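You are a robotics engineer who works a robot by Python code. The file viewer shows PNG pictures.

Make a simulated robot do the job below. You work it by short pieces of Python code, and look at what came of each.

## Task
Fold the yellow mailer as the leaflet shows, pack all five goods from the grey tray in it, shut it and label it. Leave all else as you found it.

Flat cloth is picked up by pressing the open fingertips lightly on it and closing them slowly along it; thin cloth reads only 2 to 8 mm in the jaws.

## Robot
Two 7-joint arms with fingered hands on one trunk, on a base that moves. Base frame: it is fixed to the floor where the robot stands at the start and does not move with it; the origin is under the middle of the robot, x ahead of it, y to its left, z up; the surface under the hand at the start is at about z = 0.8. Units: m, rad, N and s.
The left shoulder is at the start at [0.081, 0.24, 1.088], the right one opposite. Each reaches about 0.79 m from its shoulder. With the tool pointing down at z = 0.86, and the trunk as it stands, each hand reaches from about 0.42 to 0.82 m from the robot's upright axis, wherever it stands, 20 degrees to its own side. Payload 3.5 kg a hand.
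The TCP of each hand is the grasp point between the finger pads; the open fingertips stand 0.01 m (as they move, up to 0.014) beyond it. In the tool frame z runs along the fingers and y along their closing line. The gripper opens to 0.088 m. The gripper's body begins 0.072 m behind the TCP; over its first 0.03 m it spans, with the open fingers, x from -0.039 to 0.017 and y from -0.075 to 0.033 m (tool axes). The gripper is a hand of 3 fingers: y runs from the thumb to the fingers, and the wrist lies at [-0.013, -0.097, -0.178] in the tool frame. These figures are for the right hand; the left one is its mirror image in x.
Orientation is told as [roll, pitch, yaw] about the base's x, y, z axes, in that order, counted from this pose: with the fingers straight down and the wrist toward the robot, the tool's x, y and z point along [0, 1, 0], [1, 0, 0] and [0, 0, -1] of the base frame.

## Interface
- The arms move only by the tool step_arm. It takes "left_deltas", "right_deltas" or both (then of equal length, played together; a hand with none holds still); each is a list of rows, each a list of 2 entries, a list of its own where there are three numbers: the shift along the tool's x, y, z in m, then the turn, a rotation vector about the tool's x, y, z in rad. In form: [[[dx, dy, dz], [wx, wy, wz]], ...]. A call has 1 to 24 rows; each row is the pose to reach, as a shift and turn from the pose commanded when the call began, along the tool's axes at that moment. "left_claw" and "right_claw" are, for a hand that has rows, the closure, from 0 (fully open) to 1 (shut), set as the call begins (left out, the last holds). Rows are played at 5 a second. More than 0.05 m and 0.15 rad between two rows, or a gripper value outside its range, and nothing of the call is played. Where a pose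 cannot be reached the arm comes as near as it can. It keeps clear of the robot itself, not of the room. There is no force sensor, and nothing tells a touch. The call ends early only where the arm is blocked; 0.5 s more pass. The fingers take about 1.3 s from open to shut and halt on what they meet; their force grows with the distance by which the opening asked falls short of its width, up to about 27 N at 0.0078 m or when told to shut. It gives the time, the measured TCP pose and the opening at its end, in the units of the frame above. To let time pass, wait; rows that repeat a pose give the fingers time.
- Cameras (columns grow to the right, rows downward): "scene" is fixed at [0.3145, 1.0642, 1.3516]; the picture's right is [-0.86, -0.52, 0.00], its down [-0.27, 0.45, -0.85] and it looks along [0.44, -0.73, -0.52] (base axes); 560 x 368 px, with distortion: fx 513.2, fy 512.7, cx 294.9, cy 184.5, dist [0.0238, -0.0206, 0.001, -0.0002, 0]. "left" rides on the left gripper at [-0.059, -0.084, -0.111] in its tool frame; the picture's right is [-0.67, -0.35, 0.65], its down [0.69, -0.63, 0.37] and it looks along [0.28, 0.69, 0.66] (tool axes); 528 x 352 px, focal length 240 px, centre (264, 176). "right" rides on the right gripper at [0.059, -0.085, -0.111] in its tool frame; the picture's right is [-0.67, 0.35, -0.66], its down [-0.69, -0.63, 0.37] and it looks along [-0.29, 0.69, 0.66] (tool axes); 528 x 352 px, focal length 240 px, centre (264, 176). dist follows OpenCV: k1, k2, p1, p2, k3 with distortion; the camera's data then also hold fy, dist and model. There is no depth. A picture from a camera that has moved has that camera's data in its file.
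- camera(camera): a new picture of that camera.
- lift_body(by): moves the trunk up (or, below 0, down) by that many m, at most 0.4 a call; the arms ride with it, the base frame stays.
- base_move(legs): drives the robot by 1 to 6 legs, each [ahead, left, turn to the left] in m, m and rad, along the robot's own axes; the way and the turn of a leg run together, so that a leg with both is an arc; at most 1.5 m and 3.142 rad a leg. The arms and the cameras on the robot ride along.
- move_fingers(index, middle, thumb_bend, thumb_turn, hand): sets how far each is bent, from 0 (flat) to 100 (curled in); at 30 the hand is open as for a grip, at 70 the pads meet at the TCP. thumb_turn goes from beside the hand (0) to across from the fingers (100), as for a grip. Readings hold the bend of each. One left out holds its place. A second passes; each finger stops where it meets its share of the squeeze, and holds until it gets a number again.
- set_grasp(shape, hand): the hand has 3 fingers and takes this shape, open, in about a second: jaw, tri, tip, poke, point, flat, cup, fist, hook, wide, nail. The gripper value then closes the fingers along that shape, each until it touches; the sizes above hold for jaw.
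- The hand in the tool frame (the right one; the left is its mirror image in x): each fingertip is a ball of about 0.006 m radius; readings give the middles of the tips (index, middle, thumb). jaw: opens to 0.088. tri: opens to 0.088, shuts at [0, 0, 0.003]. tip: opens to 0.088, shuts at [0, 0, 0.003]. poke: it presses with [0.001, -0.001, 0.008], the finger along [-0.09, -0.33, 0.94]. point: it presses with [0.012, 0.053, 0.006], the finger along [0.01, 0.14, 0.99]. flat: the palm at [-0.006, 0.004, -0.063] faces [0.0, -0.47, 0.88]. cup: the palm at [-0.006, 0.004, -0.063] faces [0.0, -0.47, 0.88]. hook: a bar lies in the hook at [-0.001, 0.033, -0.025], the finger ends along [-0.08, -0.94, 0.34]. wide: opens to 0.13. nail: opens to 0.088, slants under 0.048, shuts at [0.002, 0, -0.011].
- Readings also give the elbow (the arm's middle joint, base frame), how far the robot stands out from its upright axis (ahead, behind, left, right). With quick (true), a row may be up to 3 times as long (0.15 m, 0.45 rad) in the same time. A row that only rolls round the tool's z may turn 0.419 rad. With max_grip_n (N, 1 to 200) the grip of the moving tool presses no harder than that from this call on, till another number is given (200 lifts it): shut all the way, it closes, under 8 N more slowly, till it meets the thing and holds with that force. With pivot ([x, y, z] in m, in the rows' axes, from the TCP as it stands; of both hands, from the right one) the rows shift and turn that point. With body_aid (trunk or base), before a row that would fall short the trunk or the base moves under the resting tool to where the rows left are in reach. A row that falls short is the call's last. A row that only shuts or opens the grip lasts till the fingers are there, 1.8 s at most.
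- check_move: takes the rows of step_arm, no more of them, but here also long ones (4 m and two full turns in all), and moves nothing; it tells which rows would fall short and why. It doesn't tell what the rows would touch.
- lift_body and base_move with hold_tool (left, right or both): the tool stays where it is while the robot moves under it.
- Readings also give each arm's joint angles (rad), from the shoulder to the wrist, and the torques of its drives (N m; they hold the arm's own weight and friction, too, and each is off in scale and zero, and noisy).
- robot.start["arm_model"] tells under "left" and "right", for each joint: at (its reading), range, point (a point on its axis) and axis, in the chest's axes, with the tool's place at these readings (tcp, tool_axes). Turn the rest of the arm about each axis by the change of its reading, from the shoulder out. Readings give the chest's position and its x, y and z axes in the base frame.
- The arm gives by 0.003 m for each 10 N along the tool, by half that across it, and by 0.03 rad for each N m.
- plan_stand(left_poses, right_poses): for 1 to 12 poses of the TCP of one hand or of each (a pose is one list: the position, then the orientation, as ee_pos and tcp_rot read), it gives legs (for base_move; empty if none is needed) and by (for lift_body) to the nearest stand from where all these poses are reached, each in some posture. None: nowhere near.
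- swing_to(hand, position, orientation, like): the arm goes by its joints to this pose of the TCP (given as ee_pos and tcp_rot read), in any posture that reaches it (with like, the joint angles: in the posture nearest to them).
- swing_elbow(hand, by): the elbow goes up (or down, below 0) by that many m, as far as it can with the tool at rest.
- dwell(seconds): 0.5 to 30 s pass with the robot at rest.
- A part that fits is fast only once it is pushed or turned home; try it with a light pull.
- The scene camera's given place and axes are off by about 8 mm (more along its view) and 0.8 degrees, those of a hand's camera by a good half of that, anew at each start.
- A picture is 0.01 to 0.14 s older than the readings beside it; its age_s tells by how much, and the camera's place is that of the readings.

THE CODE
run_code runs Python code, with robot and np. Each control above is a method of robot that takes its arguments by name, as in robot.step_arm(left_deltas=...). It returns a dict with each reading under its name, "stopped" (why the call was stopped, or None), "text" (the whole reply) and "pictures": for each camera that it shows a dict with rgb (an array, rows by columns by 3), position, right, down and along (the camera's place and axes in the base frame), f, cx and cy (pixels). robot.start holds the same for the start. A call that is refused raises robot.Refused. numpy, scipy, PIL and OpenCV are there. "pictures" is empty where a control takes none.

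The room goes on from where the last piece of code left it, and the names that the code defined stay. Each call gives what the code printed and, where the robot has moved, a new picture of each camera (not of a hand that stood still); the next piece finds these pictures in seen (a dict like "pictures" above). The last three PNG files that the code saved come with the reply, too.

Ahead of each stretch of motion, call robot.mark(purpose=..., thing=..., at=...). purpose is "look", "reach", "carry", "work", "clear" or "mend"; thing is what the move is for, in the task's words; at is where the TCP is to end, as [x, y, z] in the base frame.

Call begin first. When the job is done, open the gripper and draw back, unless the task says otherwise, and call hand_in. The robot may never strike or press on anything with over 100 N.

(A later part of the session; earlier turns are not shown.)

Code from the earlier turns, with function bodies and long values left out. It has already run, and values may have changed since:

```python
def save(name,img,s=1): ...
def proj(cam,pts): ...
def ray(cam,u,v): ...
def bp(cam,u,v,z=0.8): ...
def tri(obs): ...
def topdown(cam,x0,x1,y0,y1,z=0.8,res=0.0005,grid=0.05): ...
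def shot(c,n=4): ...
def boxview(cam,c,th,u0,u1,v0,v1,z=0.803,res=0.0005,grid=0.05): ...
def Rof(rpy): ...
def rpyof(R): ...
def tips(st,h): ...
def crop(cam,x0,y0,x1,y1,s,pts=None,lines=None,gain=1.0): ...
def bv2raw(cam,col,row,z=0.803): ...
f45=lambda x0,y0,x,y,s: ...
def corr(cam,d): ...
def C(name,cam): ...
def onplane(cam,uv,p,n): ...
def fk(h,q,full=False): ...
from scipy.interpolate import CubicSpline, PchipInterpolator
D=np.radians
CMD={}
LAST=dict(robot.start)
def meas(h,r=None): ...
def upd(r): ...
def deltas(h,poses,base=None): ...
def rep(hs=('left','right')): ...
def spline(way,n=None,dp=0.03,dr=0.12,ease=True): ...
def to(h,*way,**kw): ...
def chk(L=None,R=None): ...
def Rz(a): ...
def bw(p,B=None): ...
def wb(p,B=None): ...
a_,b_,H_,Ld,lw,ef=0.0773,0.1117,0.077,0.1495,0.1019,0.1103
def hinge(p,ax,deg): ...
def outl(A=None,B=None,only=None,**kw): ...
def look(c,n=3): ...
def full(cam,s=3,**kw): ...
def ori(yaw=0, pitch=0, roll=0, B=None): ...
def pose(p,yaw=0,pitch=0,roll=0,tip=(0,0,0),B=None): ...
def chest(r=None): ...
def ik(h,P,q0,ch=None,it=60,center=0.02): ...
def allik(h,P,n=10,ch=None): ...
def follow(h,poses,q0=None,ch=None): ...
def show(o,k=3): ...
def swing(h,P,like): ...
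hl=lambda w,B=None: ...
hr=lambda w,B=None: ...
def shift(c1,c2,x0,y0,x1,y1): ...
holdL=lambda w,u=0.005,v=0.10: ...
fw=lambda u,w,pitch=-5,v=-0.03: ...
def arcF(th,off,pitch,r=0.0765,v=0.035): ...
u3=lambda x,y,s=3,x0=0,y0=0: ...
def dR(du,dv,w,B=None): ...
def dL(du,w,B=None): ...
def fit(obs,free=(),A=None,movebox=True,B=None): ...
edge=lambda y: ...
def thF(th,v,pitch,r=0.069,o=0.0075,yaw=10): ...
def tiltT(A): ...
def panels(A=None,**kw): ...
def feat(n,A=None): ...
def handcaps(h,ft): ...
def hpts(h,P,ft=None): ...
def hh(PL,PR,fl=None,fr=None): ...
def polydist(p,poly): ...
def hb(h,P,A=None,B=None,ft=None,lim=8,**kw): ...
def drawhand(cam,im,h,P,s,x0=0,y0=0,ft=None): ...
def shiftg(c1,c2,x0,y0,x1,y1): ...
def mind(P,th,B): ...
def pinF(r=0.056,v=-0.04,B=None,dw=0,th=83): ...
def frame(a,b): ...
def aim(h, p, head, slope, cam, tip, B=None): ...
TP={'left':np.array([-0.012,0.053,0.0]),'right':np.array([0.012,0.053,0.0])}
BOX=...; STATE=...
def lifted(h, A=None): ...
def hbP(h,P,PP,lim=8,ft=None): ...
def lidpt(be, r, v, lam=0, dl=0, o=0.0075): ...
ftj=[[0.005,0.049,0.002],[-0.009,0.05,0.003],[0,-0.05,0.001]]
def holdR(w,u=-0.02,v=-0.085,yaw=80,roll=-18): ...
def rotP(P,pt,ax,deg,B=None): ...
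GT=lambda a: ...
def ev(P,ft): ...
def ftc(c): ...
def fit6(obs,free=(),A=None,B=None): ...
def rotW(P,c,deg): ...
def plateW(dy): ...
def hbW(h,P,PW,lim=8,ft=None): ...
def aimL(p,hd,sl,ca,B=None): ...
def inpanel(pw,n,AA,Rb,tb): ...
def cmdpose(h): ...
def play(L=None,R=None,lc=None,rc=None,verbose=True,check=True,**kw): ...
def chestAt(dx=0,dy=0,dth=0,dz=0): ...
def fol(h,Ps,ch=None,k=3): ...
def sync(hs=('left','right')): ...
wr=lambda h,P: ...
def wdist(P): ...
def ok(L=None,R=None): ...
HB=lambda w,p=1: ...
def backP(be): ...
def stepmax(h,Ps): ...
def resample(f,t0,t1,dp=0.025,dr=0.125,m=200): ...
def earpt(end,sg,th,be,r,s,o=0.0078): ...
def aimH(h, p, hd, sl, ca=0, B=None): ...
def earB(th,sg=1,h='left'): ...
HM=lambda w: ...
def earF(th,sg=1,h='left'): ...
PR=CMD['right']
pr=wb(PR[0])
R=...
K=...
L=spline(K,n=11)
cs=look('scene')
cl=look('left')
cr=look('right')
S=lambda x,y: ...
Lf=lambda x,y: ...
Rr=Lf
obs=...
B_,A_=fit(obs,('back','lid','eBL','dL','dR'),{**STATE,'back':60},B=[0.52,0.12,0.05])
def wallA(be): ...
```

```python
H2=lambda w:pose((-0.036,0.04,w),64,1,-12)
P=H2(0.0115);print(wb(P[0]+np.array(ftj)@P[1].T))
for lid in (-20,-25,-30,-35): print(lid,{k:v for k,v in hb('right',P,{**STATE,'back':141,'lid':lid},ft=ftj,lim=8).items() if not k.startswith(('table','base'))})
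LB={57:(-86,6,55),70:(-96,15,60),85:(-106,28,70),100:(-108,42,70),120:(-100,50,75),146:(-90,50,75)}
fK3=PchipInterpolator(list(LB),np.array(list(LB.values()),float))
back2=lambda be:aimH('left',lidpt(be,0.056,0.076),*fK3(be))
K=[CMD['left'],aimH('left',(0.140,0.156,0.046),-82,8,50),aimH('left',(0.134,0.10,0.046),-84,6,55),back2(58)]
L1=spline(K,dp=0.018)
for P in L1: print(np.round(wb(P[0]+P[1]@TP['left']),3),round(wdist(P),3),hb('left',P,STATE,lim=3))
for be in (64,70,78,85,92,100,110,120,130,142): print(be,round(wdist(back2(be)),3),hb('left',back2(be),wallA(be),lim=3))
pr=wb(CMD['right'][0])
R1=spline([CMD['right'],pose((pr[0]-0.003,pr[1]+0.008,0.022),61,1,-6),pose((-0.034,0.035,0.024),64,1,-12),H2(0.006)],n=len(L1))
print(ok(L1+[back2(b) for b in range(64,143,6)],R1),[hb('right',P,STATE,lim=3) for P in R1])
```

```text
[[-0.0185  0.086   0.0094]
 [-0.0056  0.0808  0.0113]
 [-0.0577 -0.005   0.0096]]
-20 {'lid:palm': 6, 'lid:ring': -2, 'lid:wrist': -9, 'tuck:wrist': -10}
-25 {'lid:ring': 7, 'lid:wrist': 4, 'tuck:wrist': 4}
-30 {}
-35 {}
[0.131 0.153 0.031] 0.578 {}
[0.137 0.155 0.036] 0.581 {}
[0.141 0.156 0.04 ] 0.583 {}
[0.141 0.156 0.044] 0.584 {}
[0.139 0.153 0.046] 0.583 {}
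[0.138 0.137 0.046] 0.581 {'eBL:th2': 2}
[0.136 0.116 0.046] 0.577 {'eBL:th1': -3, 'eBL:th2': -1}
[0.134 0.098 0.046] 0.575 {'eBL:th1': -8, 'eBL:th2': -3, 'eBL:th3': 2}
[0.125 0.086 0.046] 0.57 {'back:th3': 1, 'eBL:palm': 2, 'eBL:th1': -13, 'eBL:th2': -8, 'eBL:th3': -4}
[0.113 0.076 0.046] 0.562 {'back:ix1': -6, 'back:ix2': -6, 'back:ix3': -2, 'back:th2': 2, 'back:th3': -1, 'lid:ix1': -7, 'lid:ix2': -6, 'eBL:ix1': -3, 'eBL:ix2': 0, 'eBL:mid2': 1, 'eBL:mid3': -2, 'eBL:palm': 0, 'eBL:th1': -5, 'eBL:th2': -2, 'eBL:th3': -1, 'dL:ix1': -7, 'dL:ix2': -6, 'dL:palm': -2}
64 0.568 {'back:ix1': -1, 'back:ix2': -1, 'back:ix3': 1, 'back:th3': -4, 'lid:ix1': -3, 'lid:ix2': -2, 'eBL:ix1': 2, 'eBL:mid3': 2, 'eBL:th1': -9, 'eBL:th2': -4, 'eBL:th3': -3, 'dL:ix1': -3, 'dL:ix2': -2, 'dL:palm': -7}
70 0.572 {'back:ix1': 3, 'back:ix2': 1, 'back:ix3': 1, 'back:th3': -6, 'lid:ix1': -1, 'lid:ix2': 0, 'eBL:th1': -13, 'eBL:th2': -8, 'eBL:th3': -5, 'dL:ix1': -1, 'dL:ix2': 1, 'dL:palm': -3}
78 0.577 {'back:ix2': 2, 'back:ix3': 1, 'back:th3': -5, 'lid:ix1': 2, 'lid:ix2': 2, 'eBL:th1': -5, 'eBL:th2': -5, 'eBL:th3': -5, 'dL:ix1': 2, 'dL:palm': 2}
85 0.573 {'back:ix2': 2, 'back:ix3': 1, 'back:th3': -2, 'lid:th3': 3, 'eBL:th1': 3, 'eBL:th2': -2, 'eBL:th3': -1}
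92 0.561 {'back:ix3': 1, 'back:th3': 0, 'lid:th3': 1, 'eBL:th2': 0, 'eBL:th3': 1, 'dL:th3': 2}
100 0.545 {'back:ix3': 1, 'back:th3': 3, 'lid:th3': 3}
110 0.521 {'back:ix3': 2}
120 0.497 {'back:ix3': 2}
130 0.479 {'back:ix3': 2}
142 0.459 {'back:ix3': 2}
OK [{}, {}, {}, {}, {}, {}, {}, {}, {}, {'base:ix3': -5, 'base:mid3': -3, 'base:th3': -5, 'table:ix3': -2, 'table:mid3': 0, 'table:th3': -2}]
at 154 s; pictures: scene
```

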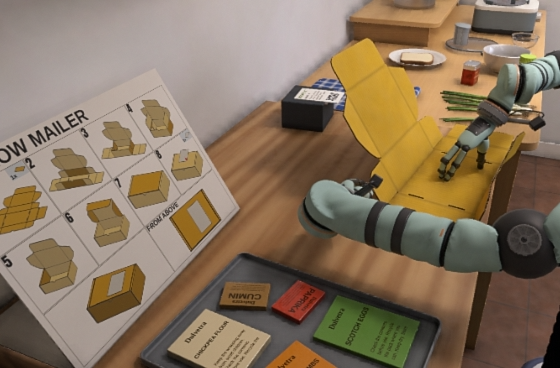

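```python
LB={57:(0.046,0.138,-84,10,45),70:(0.050,0.126,-97,15,60),85:(0.054,0.104,-109,28,70),100:(0.056,0.080,-110,42,70),120:(0.056,0.074,-100,50,75),148:(0.056,0.074,-90,50,75)}
fK3=PchipInterpolator(list(LB),np.array(list(LB.values()),float))
def back2(be):
    r_,v,hd,sl,ca=fK3(be);return aimH('left',lidpt(be,r_,v),hd,sl,ca)
Pw=aimH('left',(0.131,0.148,0.036),-84,12,38)
for be in (57,64,70,78,85,92,100): print(be,round(wdist(back2(be)),3),hb('left',back2(be),wallA(be),lim=1))
R1=spline([CMD['right'],pose((pr[0]-0.003,pr[1]+0.008,0.022),61,1,-6),pose((-0.034,0.035,0.024),64,1,-12),H2(0.0055)],n=7)
L1=spline([CMD['left'],Pw],n=7);print(hb('left',Pw,STATE,lim=8))
bes=resample(back2,57,135,dp=0.009,dr=0.1)
L2=spline([Pw,back2(57)],n=2)+[back2(b) for b in bes];print(len(L2),stepmax('left',L1+L2),ok(L1+L2,R1))
robot.mark(purpose='reach',thing='base of the yellow mailer',at=[float(x) for x in R1[-1][0]])
r=play(L1,R1)
robot.mark(purpose='work',thing='back wall of the yellow mailer',at=[float(x) for x in L2[-1][0]])
r=play(L2,None);rep(['right'])
cs=look('scene');cl=look('left');cr=look('right')
A=wallA(135)
save('s.png',crop(cs,300,0,560,270,4.5,gain=1.3,lines=outl(A)));save('l.png',full(cl,2.5,gain=1.5,lines=outl(A)));save('r.png',full(cr,2.5,gain=1.5,lines=outl(A)))
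```

```text
57 0.559 {'eBL:ix1': -4, 'eBL:ix2': -4, 'eBL:ix3': 1, 'eBL:th3': 1}
64 0.575 {'eBL:ix1': -2, 'eBL:ix2': -1, 'eBL:th2': -3, 'eBL:th3': -3}
70 0.584 {'eBL:ix2': 1, 'eBL:th2': -8, 'eBL:th3': -6}
78 0.592 {'eBL:th2': -3, 'eBL:th3': -3}
85 0.586 {'eBL:th2': 1, 'eBL:th3': 0}
92 0.569 {}
100 0.551 {}
{'eBL:th2': 0, 'eBL:th3': 1}
19 (np.float64(0.010734525859970713), 0.09659105047850287) OK
  left p [0.6172 0.286  0.8159] err mm [ 0.5 -0.3  0.3] rot [ 0.    -0.005  0.006] gap 0.0001 bend [28.0, 100.0, 98.0, 88.0] tq [14.98, 5.24, 3.52, 3.47, 0.57, 0.17, 0.06]
  right p [0.4778 0.1417 0.8097] err mm [-1.3  0.2  4.2] rot [-0.001 -0.003 -0.002] gap 0.0876 bend [30.0, 30.0, 29.0, 98.0] tq [4.27, 1.82, 1.8, 2.86, 0.47, 0.2, -0.12]
  left p [0.5604 0.227  0.8497] err mm [ 1.7 -0.9  0.1] rot [-0.007 -0.01   0.013] gap 0.0808 bend [29.0, 100.0, 98.0, 87.0] tq [10.47, 2.28, 3.21, 3.32, 0.86, -0.04, 0.03]
  right p [0.4777 0.1402 0.8106] err mm [-1.4 -1.3  5.1] rot [-0.009 -0.001  0.002] gap 0.0772 bend [31.0, 29.0, 38.0, 97.0] tq [4.71, 1.03, 1.5, 1.62, 0.26, 0.24, -0.03]
at 162 s; pictures: scene, right, left, s.png, l.png, r.png
```

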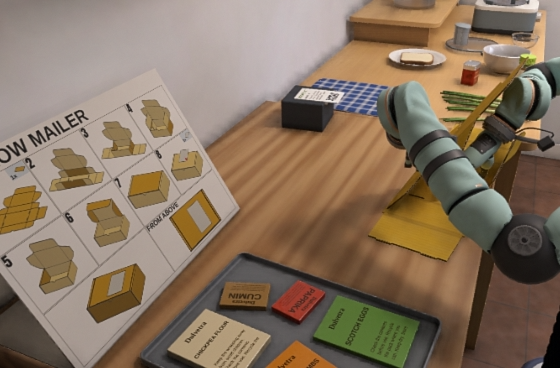

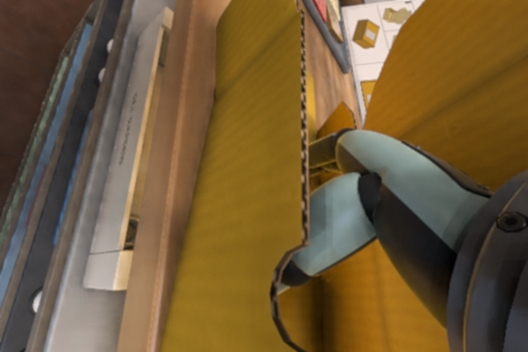

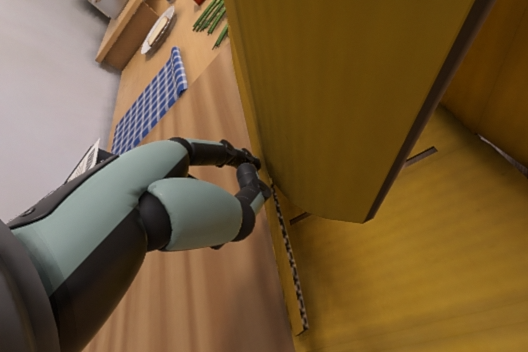

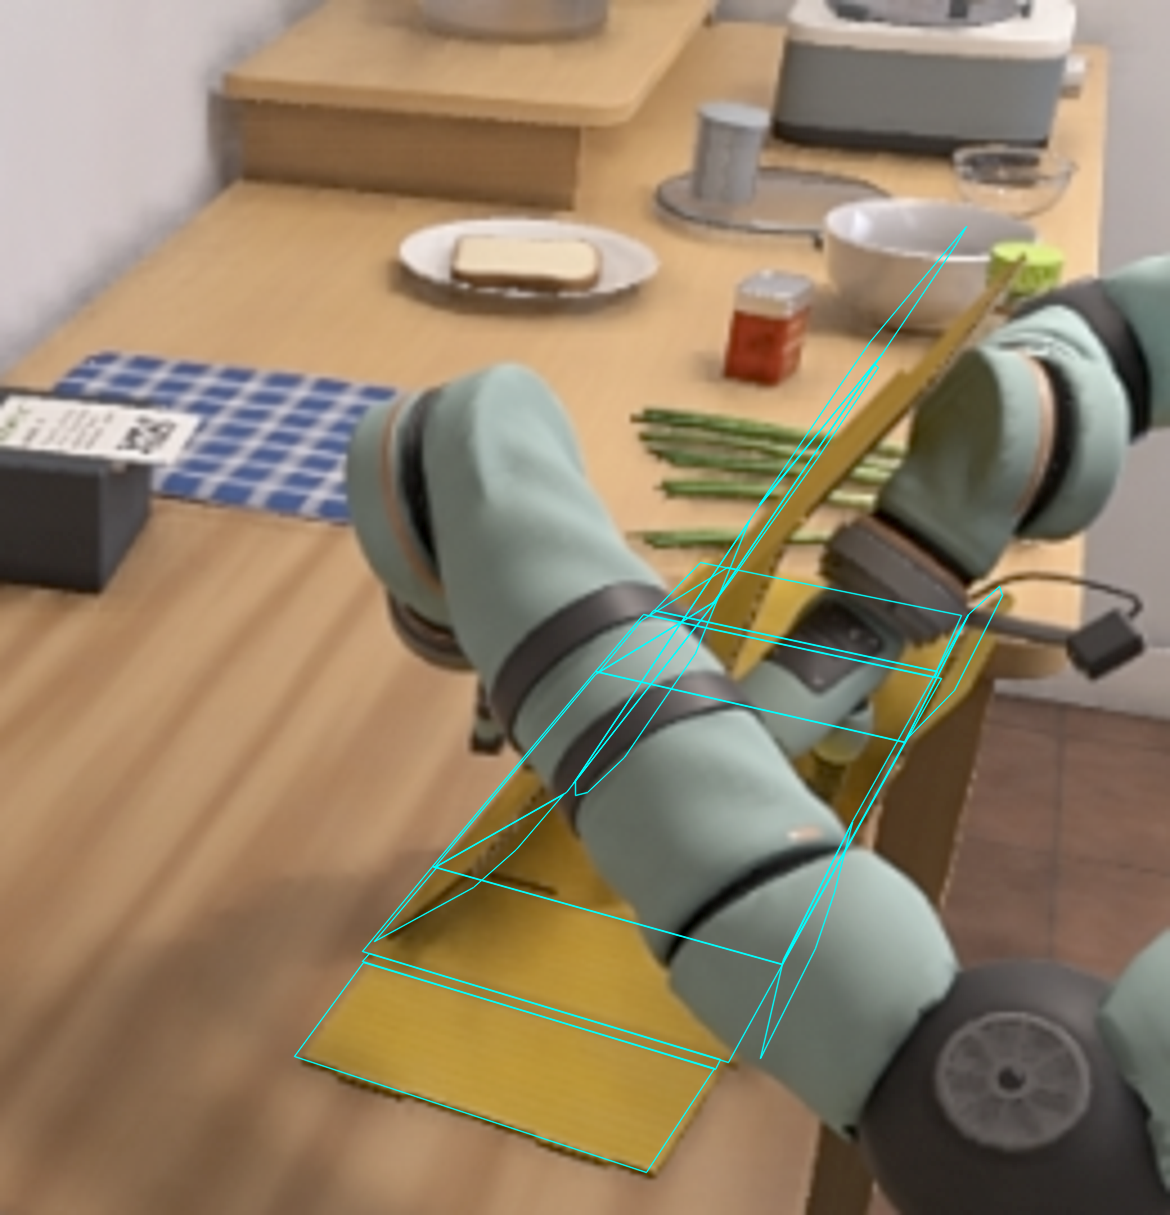

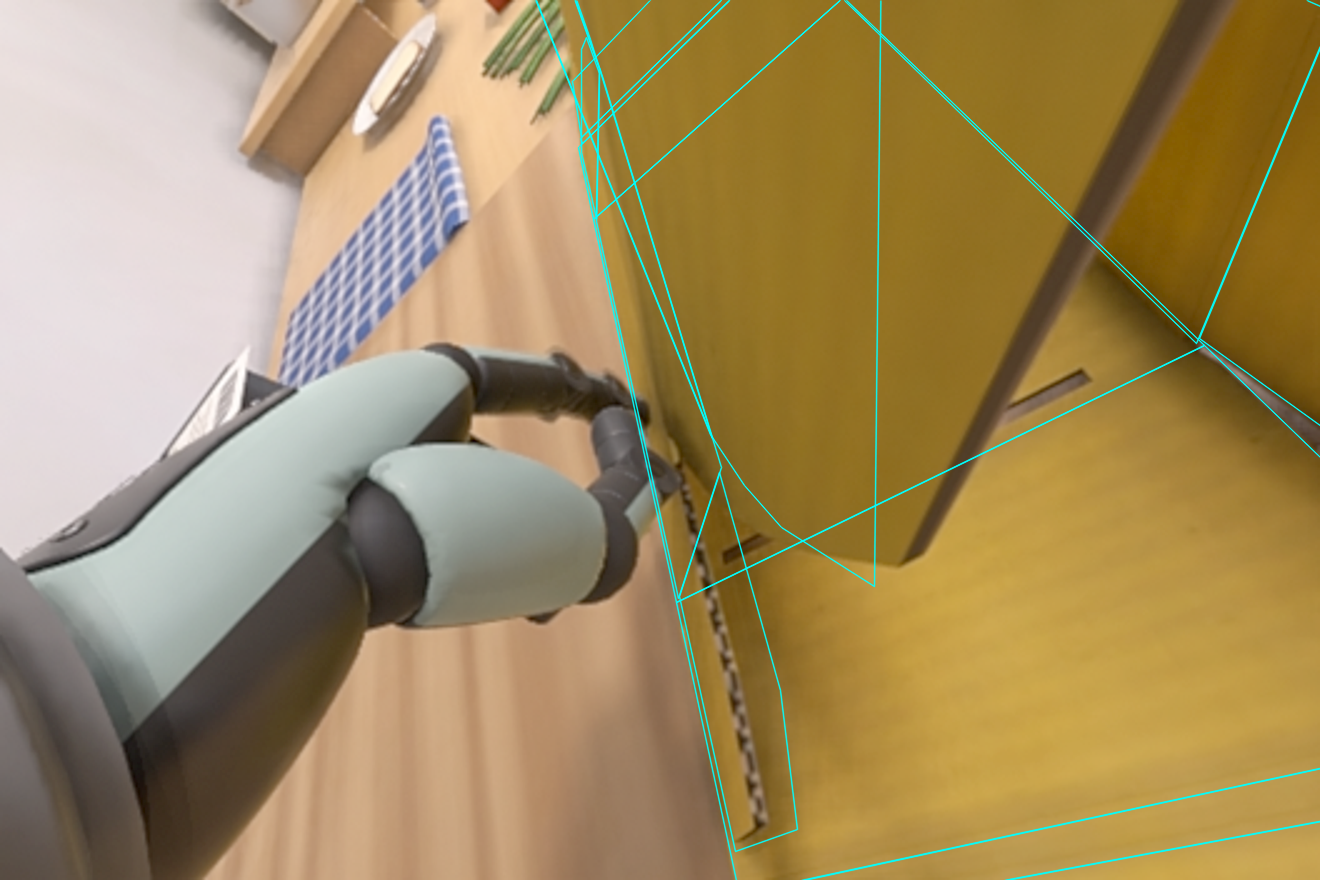

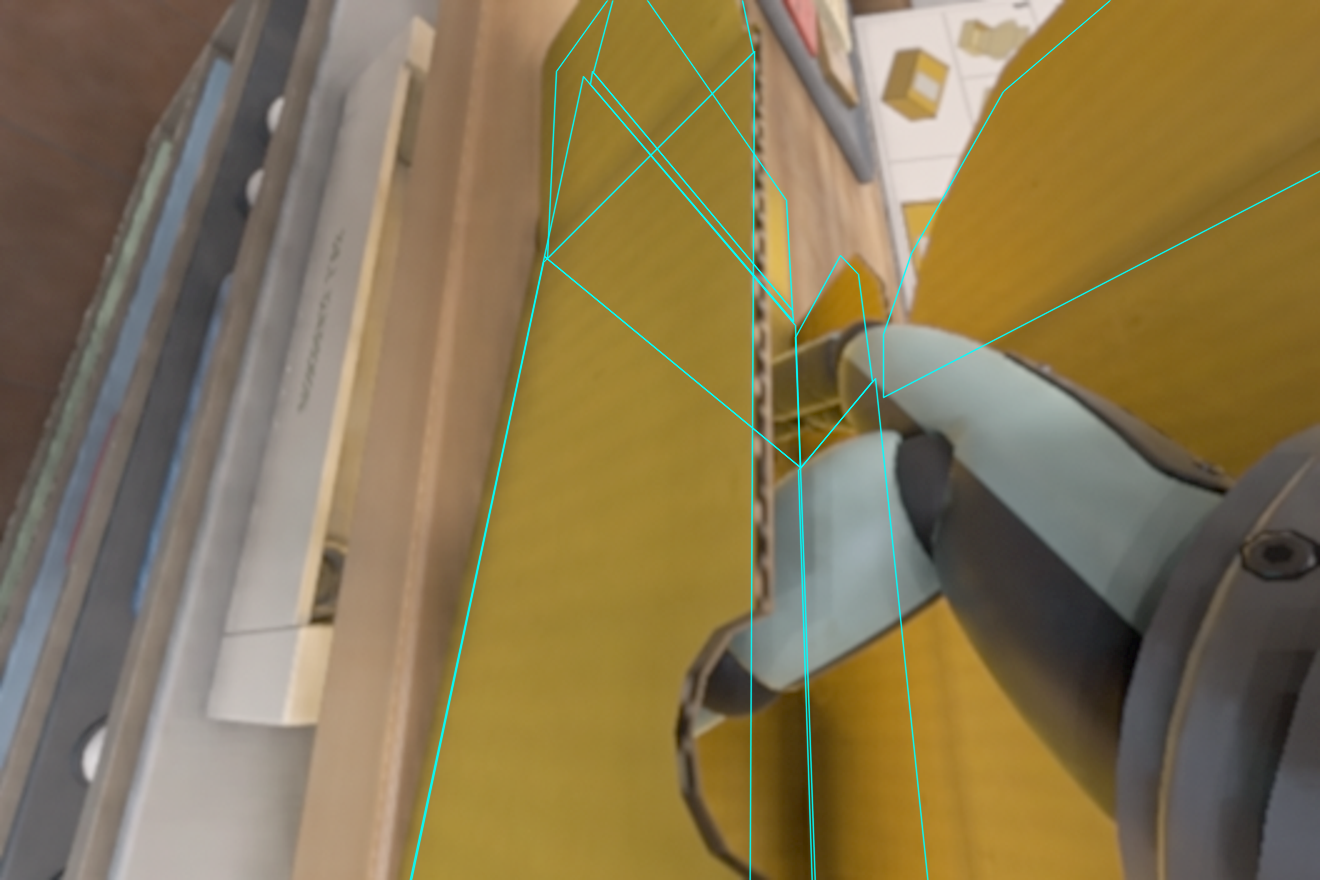

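```python
LB[160]=(0.056,0.074,-86,52,75);fK3=PchipInterpolator(sorted(LB),np.array([LB[k] for k in sorted(LB)],float))
def angL():
    t=wb(tips(LAST,'left'))[0];return np.degrees(np.arctan2(t[2]-0.002,t[0]-a_))+np.degrees(np.arcsin(0.0075/np.hypot(t[2]-0.002,t[0]-a_)))
print(angL())
for seq in ((139,143,146),(149,152)):
    r=play([back2(b) for b in seq],None);e=meas('left')[0]-CMD['left'][0];print(angL(),np.linalg.norm(e))
    if np.linalg.norm(e)>0.0045: break
rep(['right'])
cs=look('scene');cl=look('left');cr=look('right')
A=wallA(143)
save('s.png',crop(cs,300,0,560,270,4.5,gain=1.3,lines=outl(A)));save('l.png',full(cl,2.5,gain=1.5,lines=outl(A)));save('r.png',full(cr,2.5,gain=1.5,lines=outl(A)))
```

```text
131.37849580117987
  left p [0.5497 0.2272 0.8448] err mm [ 2.2 -0.7  2.6] rot [-0.017 -0.01   0.019] gap 0.0 bend [27.0, 100.0, 98.0, 87.0] tq [7.42, 3.06, 1.27, 1.97, 0.45, -1.07, -0.16]
137.46345008611334 0.0034596161656830896
  left p [0.5456 0.2272 0.8421] err mm [ 3.7 -0.5  4.2] rot [-0.023 -0.012  0.019] gap 0.0 bend [28.0, 100.0, 98.0, 87.0] tq [4.62, 2.09, -1.31, 2.12, 0.77, -1.62, -0.23]
142.33831112726398 0.00561403506642587
  right p [0.4771 0.142  0.8116] err mm [-2.   0.5  6.1] rot [ 0.003 -0.01  -0.   ] gap 0.0755 bend [36.0, 30.0, 38.0, 97.0] tq [3.09, 3.11, 0.91, 1.19, 0.63, -0.2, -0.18]
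at 168 s; pictures: scene, left, s.png, l.png, r.png
```

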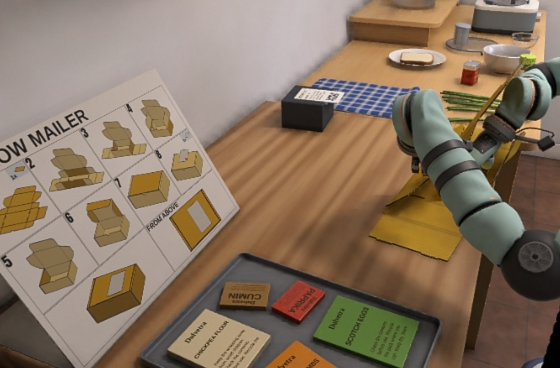

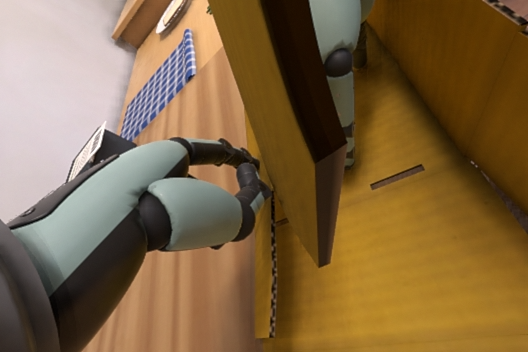

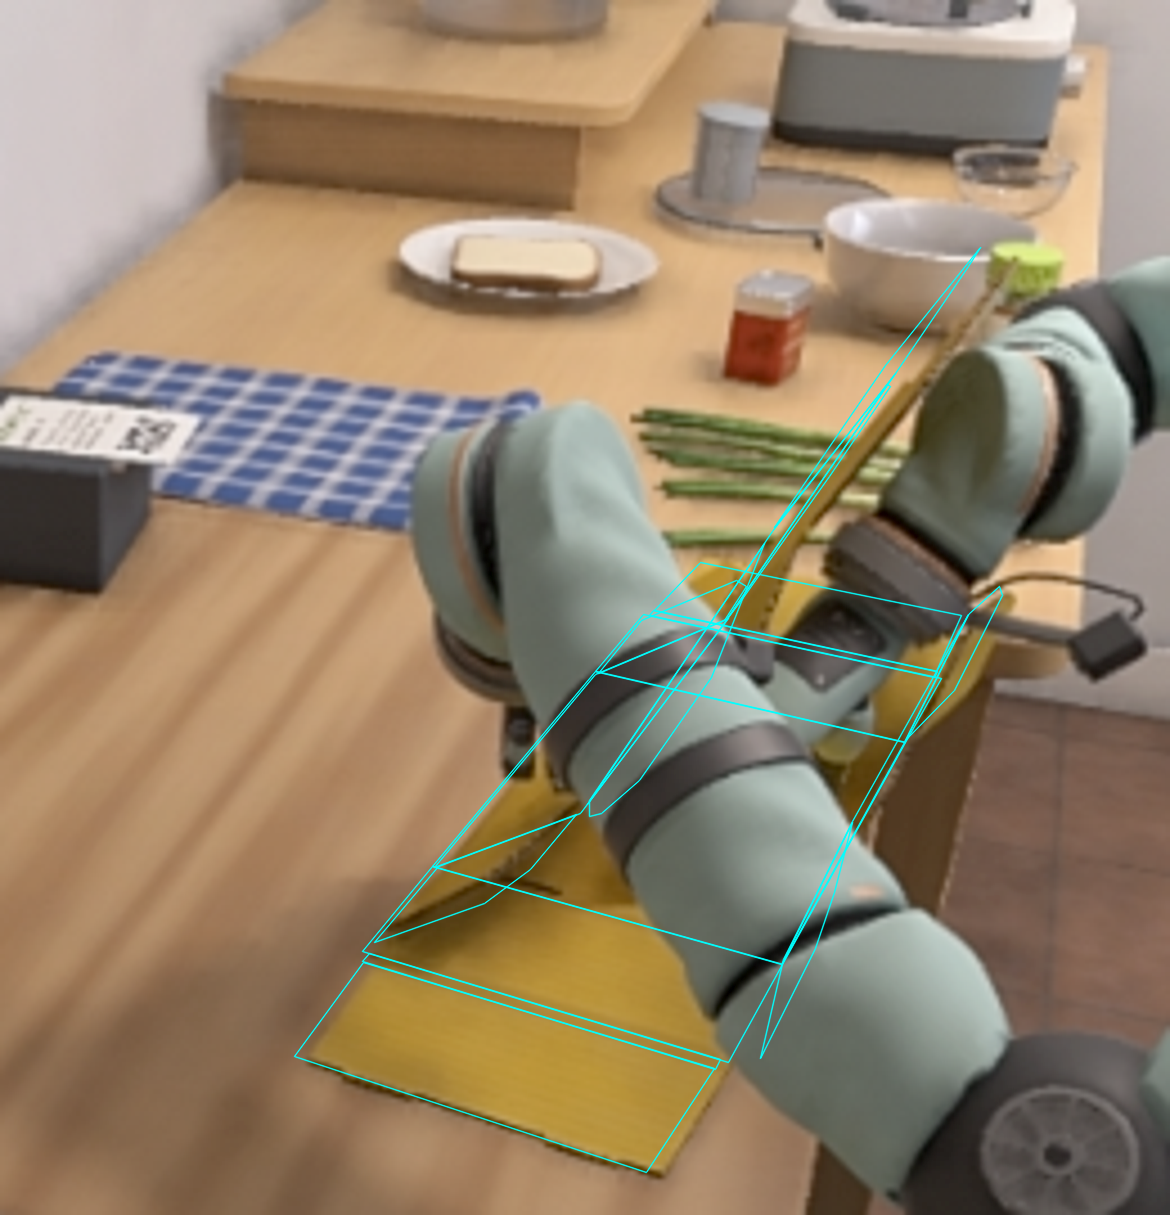

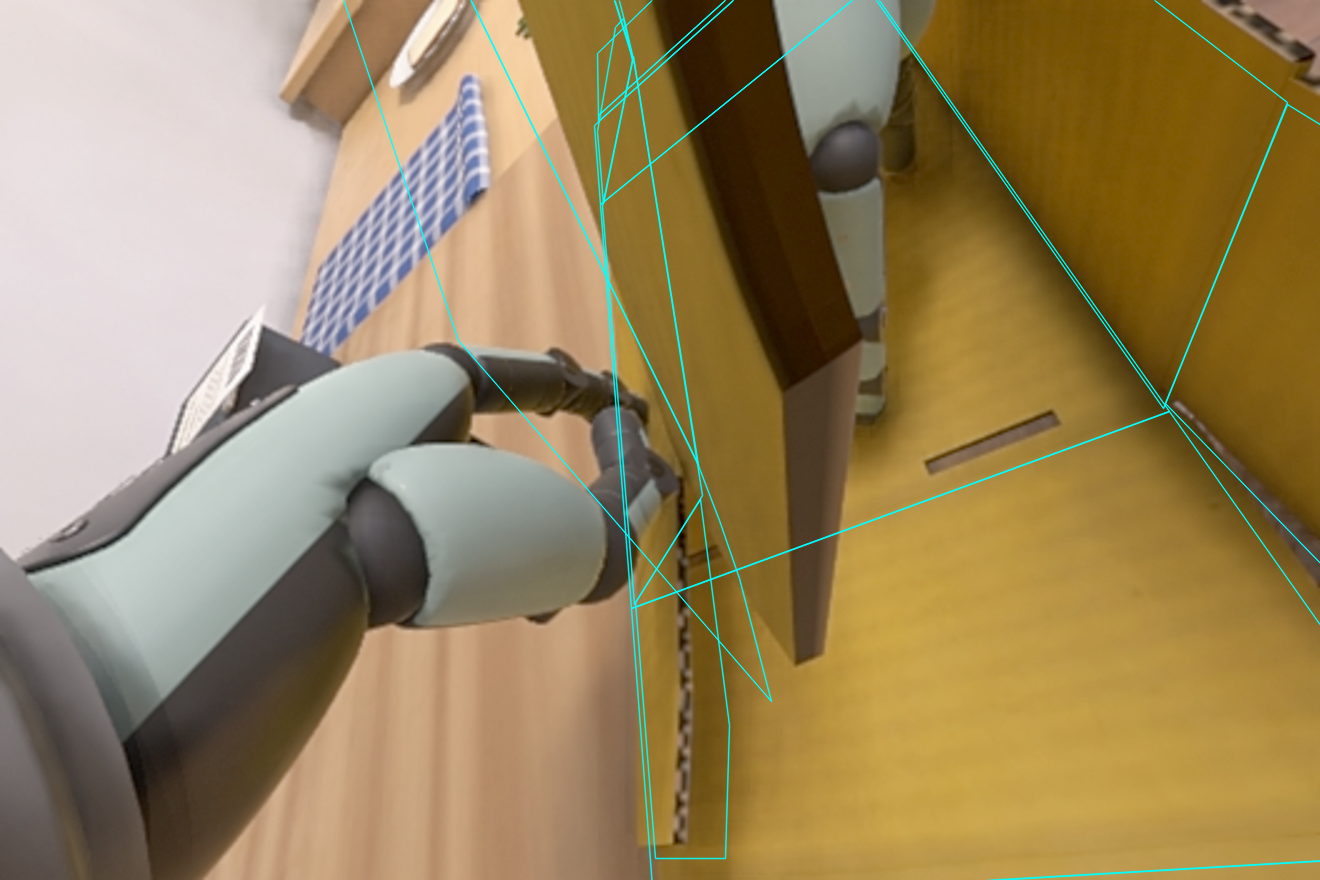

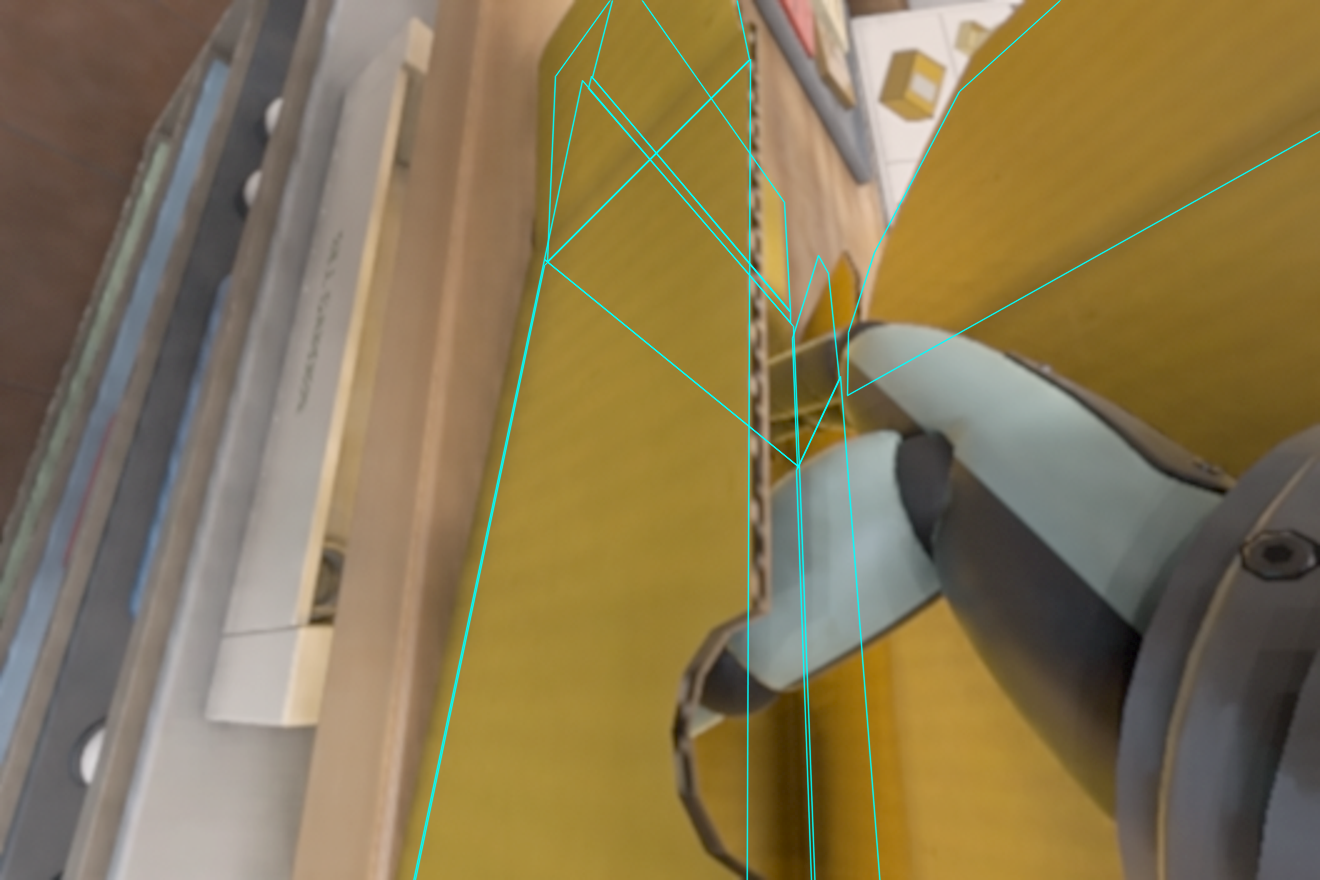

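```python
P=CMD['left'];Pd=(P[0]+[0,0,-0.003],P[1])
r=play([Pd],None);r=upd(robot.dwell(seconds=6));rep();print(angL())
cl0=look('left')
bes=resample(back2,150,88,dp=0.014,dr=0.11)
L=[back2(b) for b in bes]+spline([back2(88),aimH('left',lidpt(66,0.05,0.125),-96,16,60)],n=4)
print(stepmax('left',L))
r=play(L,None)
cs=look('scene');cl=look('left');cr=look('right')
save('s.png',crop(cs,300,0,560,270,4.5,gain=1.3));save('l.png',full(cl,2.5,gain=1.3));save('r.png',full(cr,2.5,gain=1.3))
```

```text
left p [0.5451 0.2268 0.8417] err mm [ 3.2 -0.9  6.8] rot [-0.031 -0.016  0.026] gap 0.0 bend [29.0, 100.0, 98.0, 87.0] tq [2.43, 3.45, -2.15, 0.61, 0.18, -2.61, -0.35]
  left p [0.5431 0.226  0.8422] err mm [ 1.2 -1.7  7.3] rot [-0.031 -0.014  0.021] gap 0.0 bend [29.0, 100.0, 98.0, 87.0] tq [3.52, 4.02, -1.86, 0.62, -0.08, -2.61, -0.35]
  right p [0.4767 0.1416 0.8116] err mm [-2.4  0.1  6.1] rot [ 0.006 -0.008 -0.002] gap 0.0741 bend [37.0, 30.0, 38.0, 97.0] tq [3.74, 2.62, 0.84, 0.22, 0.59, -0.41, -0.22]
144.11554163434928
(np.float64(0.017047634462234985), 0.11534805884927848)
  left p [0.6116 0.2714 0.8181] err mm [-0.   0.3 -1.4] rot [-0.    -0.003  0.006] gap 0.0807 bend [30.0, 100.0, 98.0, 87.0] tq [14.87, 4.88, 3.25, 3.31, 0.51, 0.19, 0.08]
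at 182 s; pictures: scene, right, left, s.png, l.png, r.png
```

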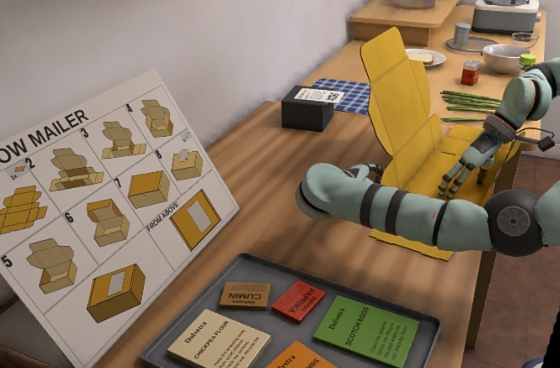

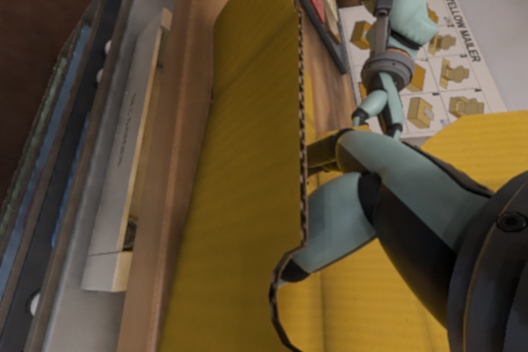

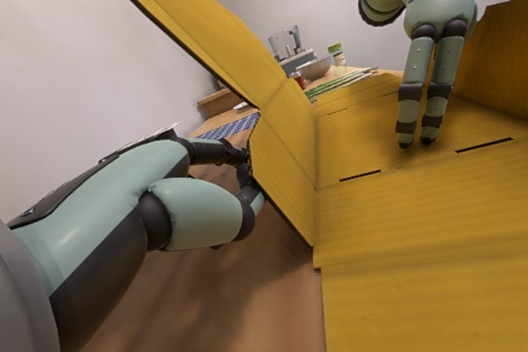

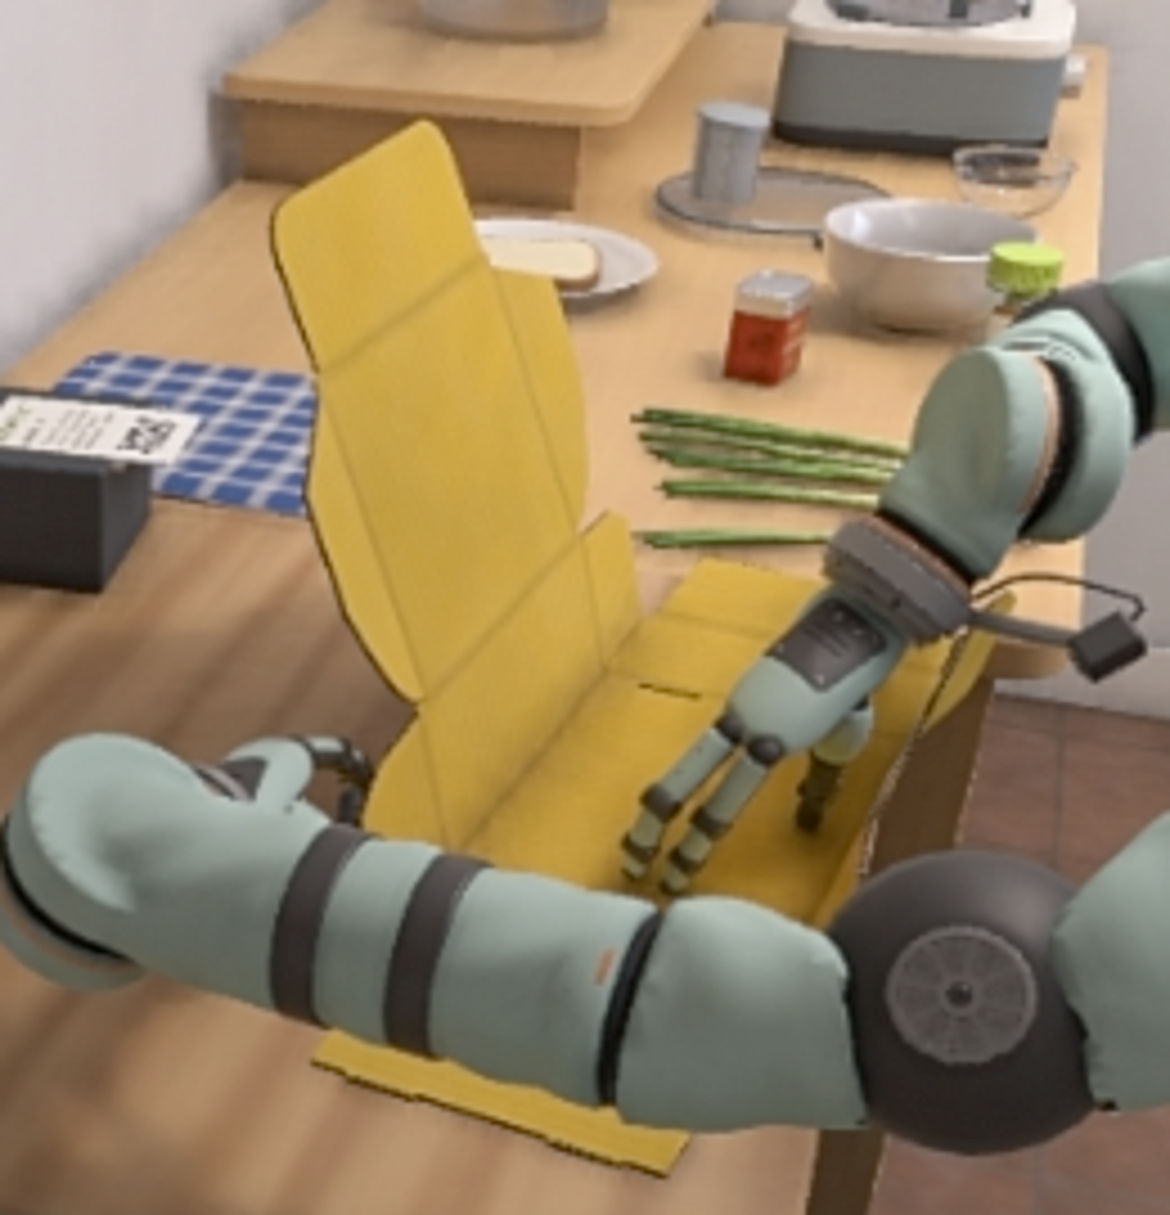

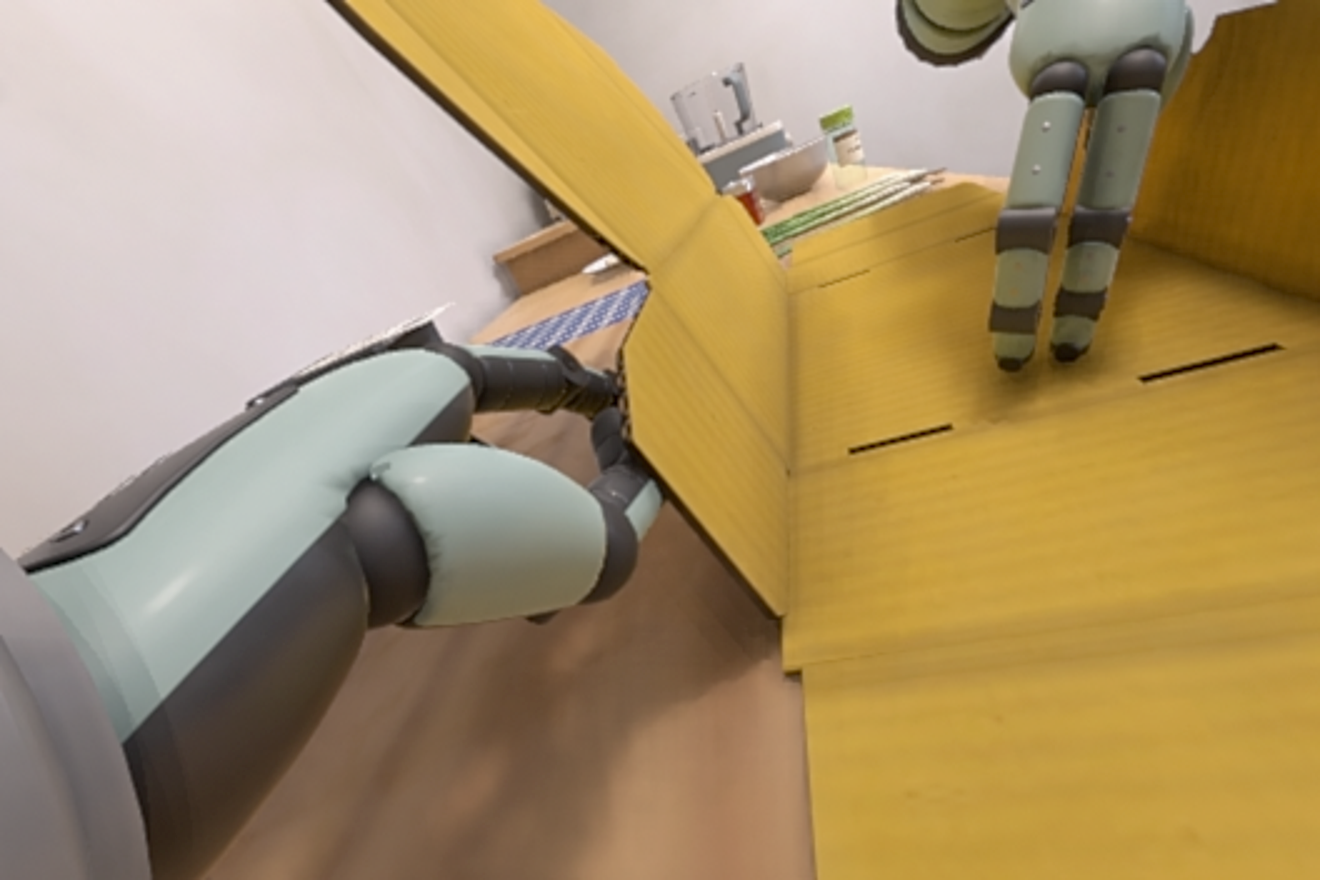

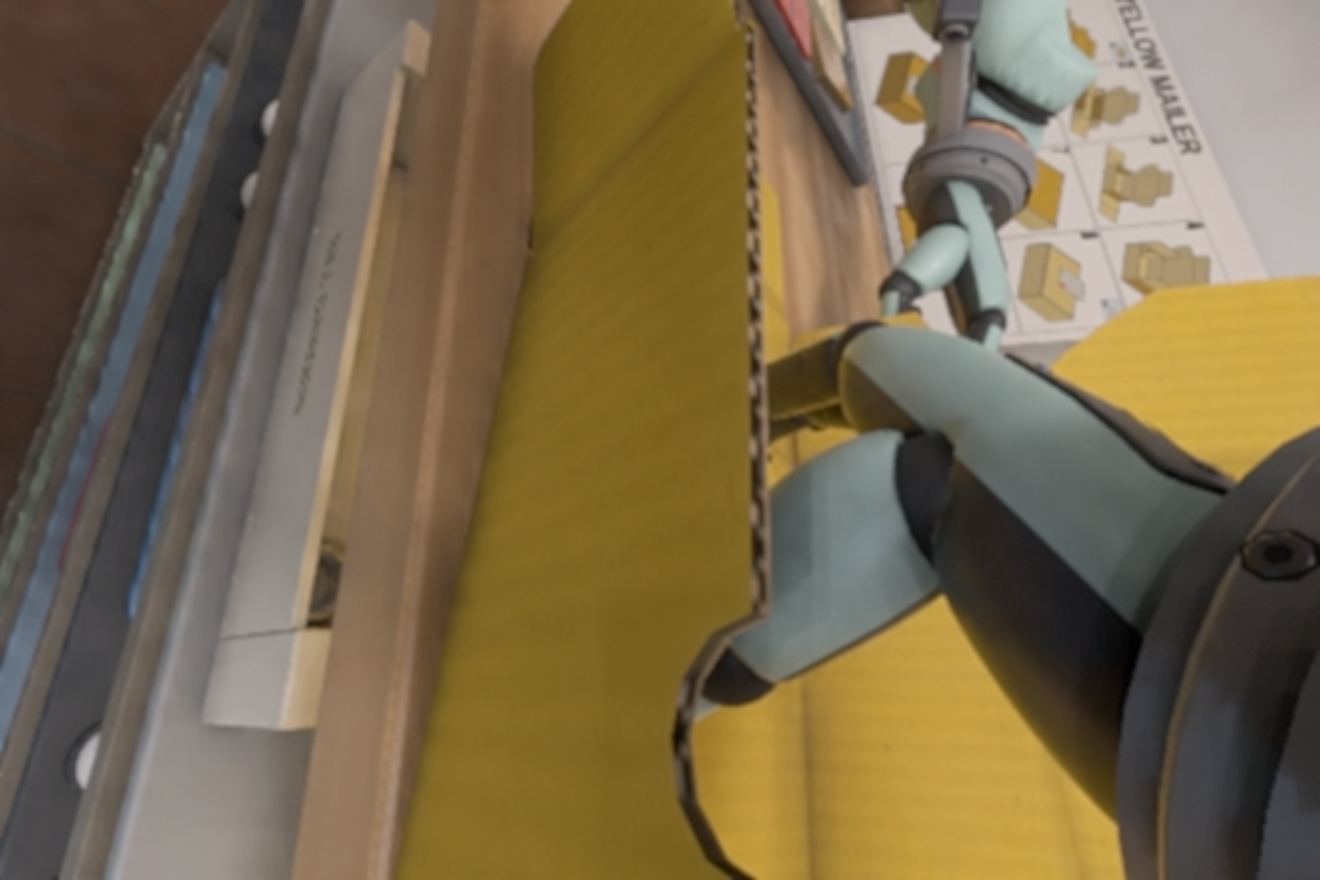

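```python
S=lambda x,y:u3(x,y,4.5,300,0);Lf=lambda x,y:u3(x,y,2.5);Rr=Lf
obs=[(cs,'B2R',S(638,685)),(cs,'B1R',S(700,697)),(cs,('iL',1),S(311,1060)),(cs,('iL',2),S(668,1174)),(cs,('iR',1),S(706,558)),(cs,('lid',3),S(317,375)),(cs,('lid',2),S(484,256)),(cs,('lid',1),S(578,533)),(cs,('lid',0),S(420,700)),(cs,('dL',4),S(306,492)),(cs,('dR',4),S(549,276)),
(cl,'B2L',Lf(849,452)),(cl,'B1L',Lf(952,427)),(cl,'F1L',Lf(1140,380)),(cl,'F2L',Lf(1280,346)),(cl,'B2R',Lf(820,286)),(cl,'B1R',Lf(869,271)),(cl,('sL',1),Lf(784,669)),(cl,('eBL',1),Lf(781,616)),(cl,('eBL',2),Lf(633,440)),(cl,('eBL',3),Lf(624,347)),(cl,('eBL',4),Lf(651,285)),(cl,('lid',1),Lf(717,194)),
(cr,('dL',3),Rr(1156,291))]
B_,A_=fit(obs,('back','lid','eBL','dL','dR'),{**STATE,'back':72})
print(wb(tips(LAST,'left'),B_),wb(tips(LAST,'right'),B_));print(hb('left',meas('left'),A_,B_,lim=12),hb('right',meas('right'),A_,B_,lim=8))
```

```text
box [0.5127 0.099 ] -0.2 {'back': np.float64(75.8), 'lid': np.float64(-9.9), 'eBL': np.float64(0.8), 'dL': np.float64(15.6), 'dR': np.float64(-0.7)} res [-0.4 -0.3 -0.6  0.1 -1.1 -0.5 -1.8 -0.4 -1.1  0.7 -0.6  1.2  0.4 -0.6 -0.6  1.2  0.9  0.4  1.5  0.2  0.2  0.6 -0.4 -0.9 -0.3 -1.1  0.3 -1.2  0.3 -1.5 -0.7
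  0.  -0.  -0.9 -0.5 -1.5  1.8  4.6  0.3 -1.5 -1.9  0.   0.3 -0.6  0.6 -0.2 -0.2  1.4]
[[0.1074 0.1274 0.0443]
 [0.1168 0.2046 0.0519]
 [0.1015 0.1603 0.0536]] [[-0.0199  0.0823  0.0078]
 [-0.005   0.0838  0.0124]
 [-0.0578 -0.0014  0.0095]]
{'eBL:th2': 2, 'eBL:th3': 3} {'base:ix3': -2, 'base:mid3': 3, 'base:th3': 0, 'table:ix3': 2, 'table:mid3': 6, 'table:th3': 3}
at 182 s; pictures: none, as the robot has not moved
```

```python
BOX[:]=list(B_);STATE.update(back=76,lid=-10,dL=15,dR=0,front=78)
HM=lambda w:pose((0.0,-0.03,w),72,1,-5)
pr=wb(CMD['right'][0])
R1=spline([CMD['right'],pose((pr[0]+0.004,pr[1]-0.006,0.024),65,1,-11),pose((-0.003,-0.026,0.024),72,1,-5),HM(0.006)],n=7)
ths=resample(lambda t:earB(t)[0],28,142,dp=0.014)
L=spline([CMD['left'],aimH('left',(0.100,0.150,0.040),-86,16,45),earB(28)[0]],dp=0.014,dr=0.11)+[earB(t)[0] for t in ths]
for t in (28,60,100,142): P,A=earB(t);print(t,hb('left',P,{**STATE,**A},lim=5),hh(P,HM(0.0115),fr=ftj))
print(len(L),stepmax('left',L),ok(L))
robot.mark(purpose='reach',thing='base of the yellow mailer',at=[float(x) for x in R1[-1][0]])
r=play(None,R1,rc=0)
robot.mark(purpose='work',thing='back left ear of the yellow mailer',at=[float(x) for x in L[-1][0]])
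r=play(L,None)
cs=look('scene');cl=look('left');cr=look('right')
A={**STATE,**earB(138)[1]}
save('s.png',crop(cs,300,0,560,270,4.5,gain=1.3,lines=outl(A)));save('l.png',full(cl,2.5,gain=1.3,lines=outl(A)));save('r.png',full(cr,2.5,gain=1.3,lines=outl(A)))
```

```text
28 {'eBL:ix3': 2} (135, 'ix3', 'mid1')
60 {'eBL:ix3': 2} (111, 'ix3', 'mid1')
100 {'eBL:ix3': 2} (74, 'ix3', 'mid1')
142 {'eBL:ix2': 5, 'eBL:ix3': 2} (45, 'ix3', 'mid1')
19 (np.float64(0.0138547687544266), 0.09720527522753687) OK
  right p [0.5129 0.0672 0.811 ] err mm [ 0.3 -1.8  5. ] rot [-0.001 -0.005 -0.002] gap 0.082 bend [32.0, 29.0, 34.0, 98.0] tq [4.47, 3.1, 2.7, 2.18, 0.14, 0.01, -0.15]
  left p [0.5173 0.1884 0.8507] err mm [-0.4 -1.  -2.3] rot [ 0.003 -0.006  0.001] gap 0.0 bend [29.0, 100.0, 99.0, 87.0] tq [9.9, 4.47, 5.97, 2.54, 0.01, 0.43, 0.08]
at 192 s; pictures: scene, right, left, s.png, l.png, r.png
```

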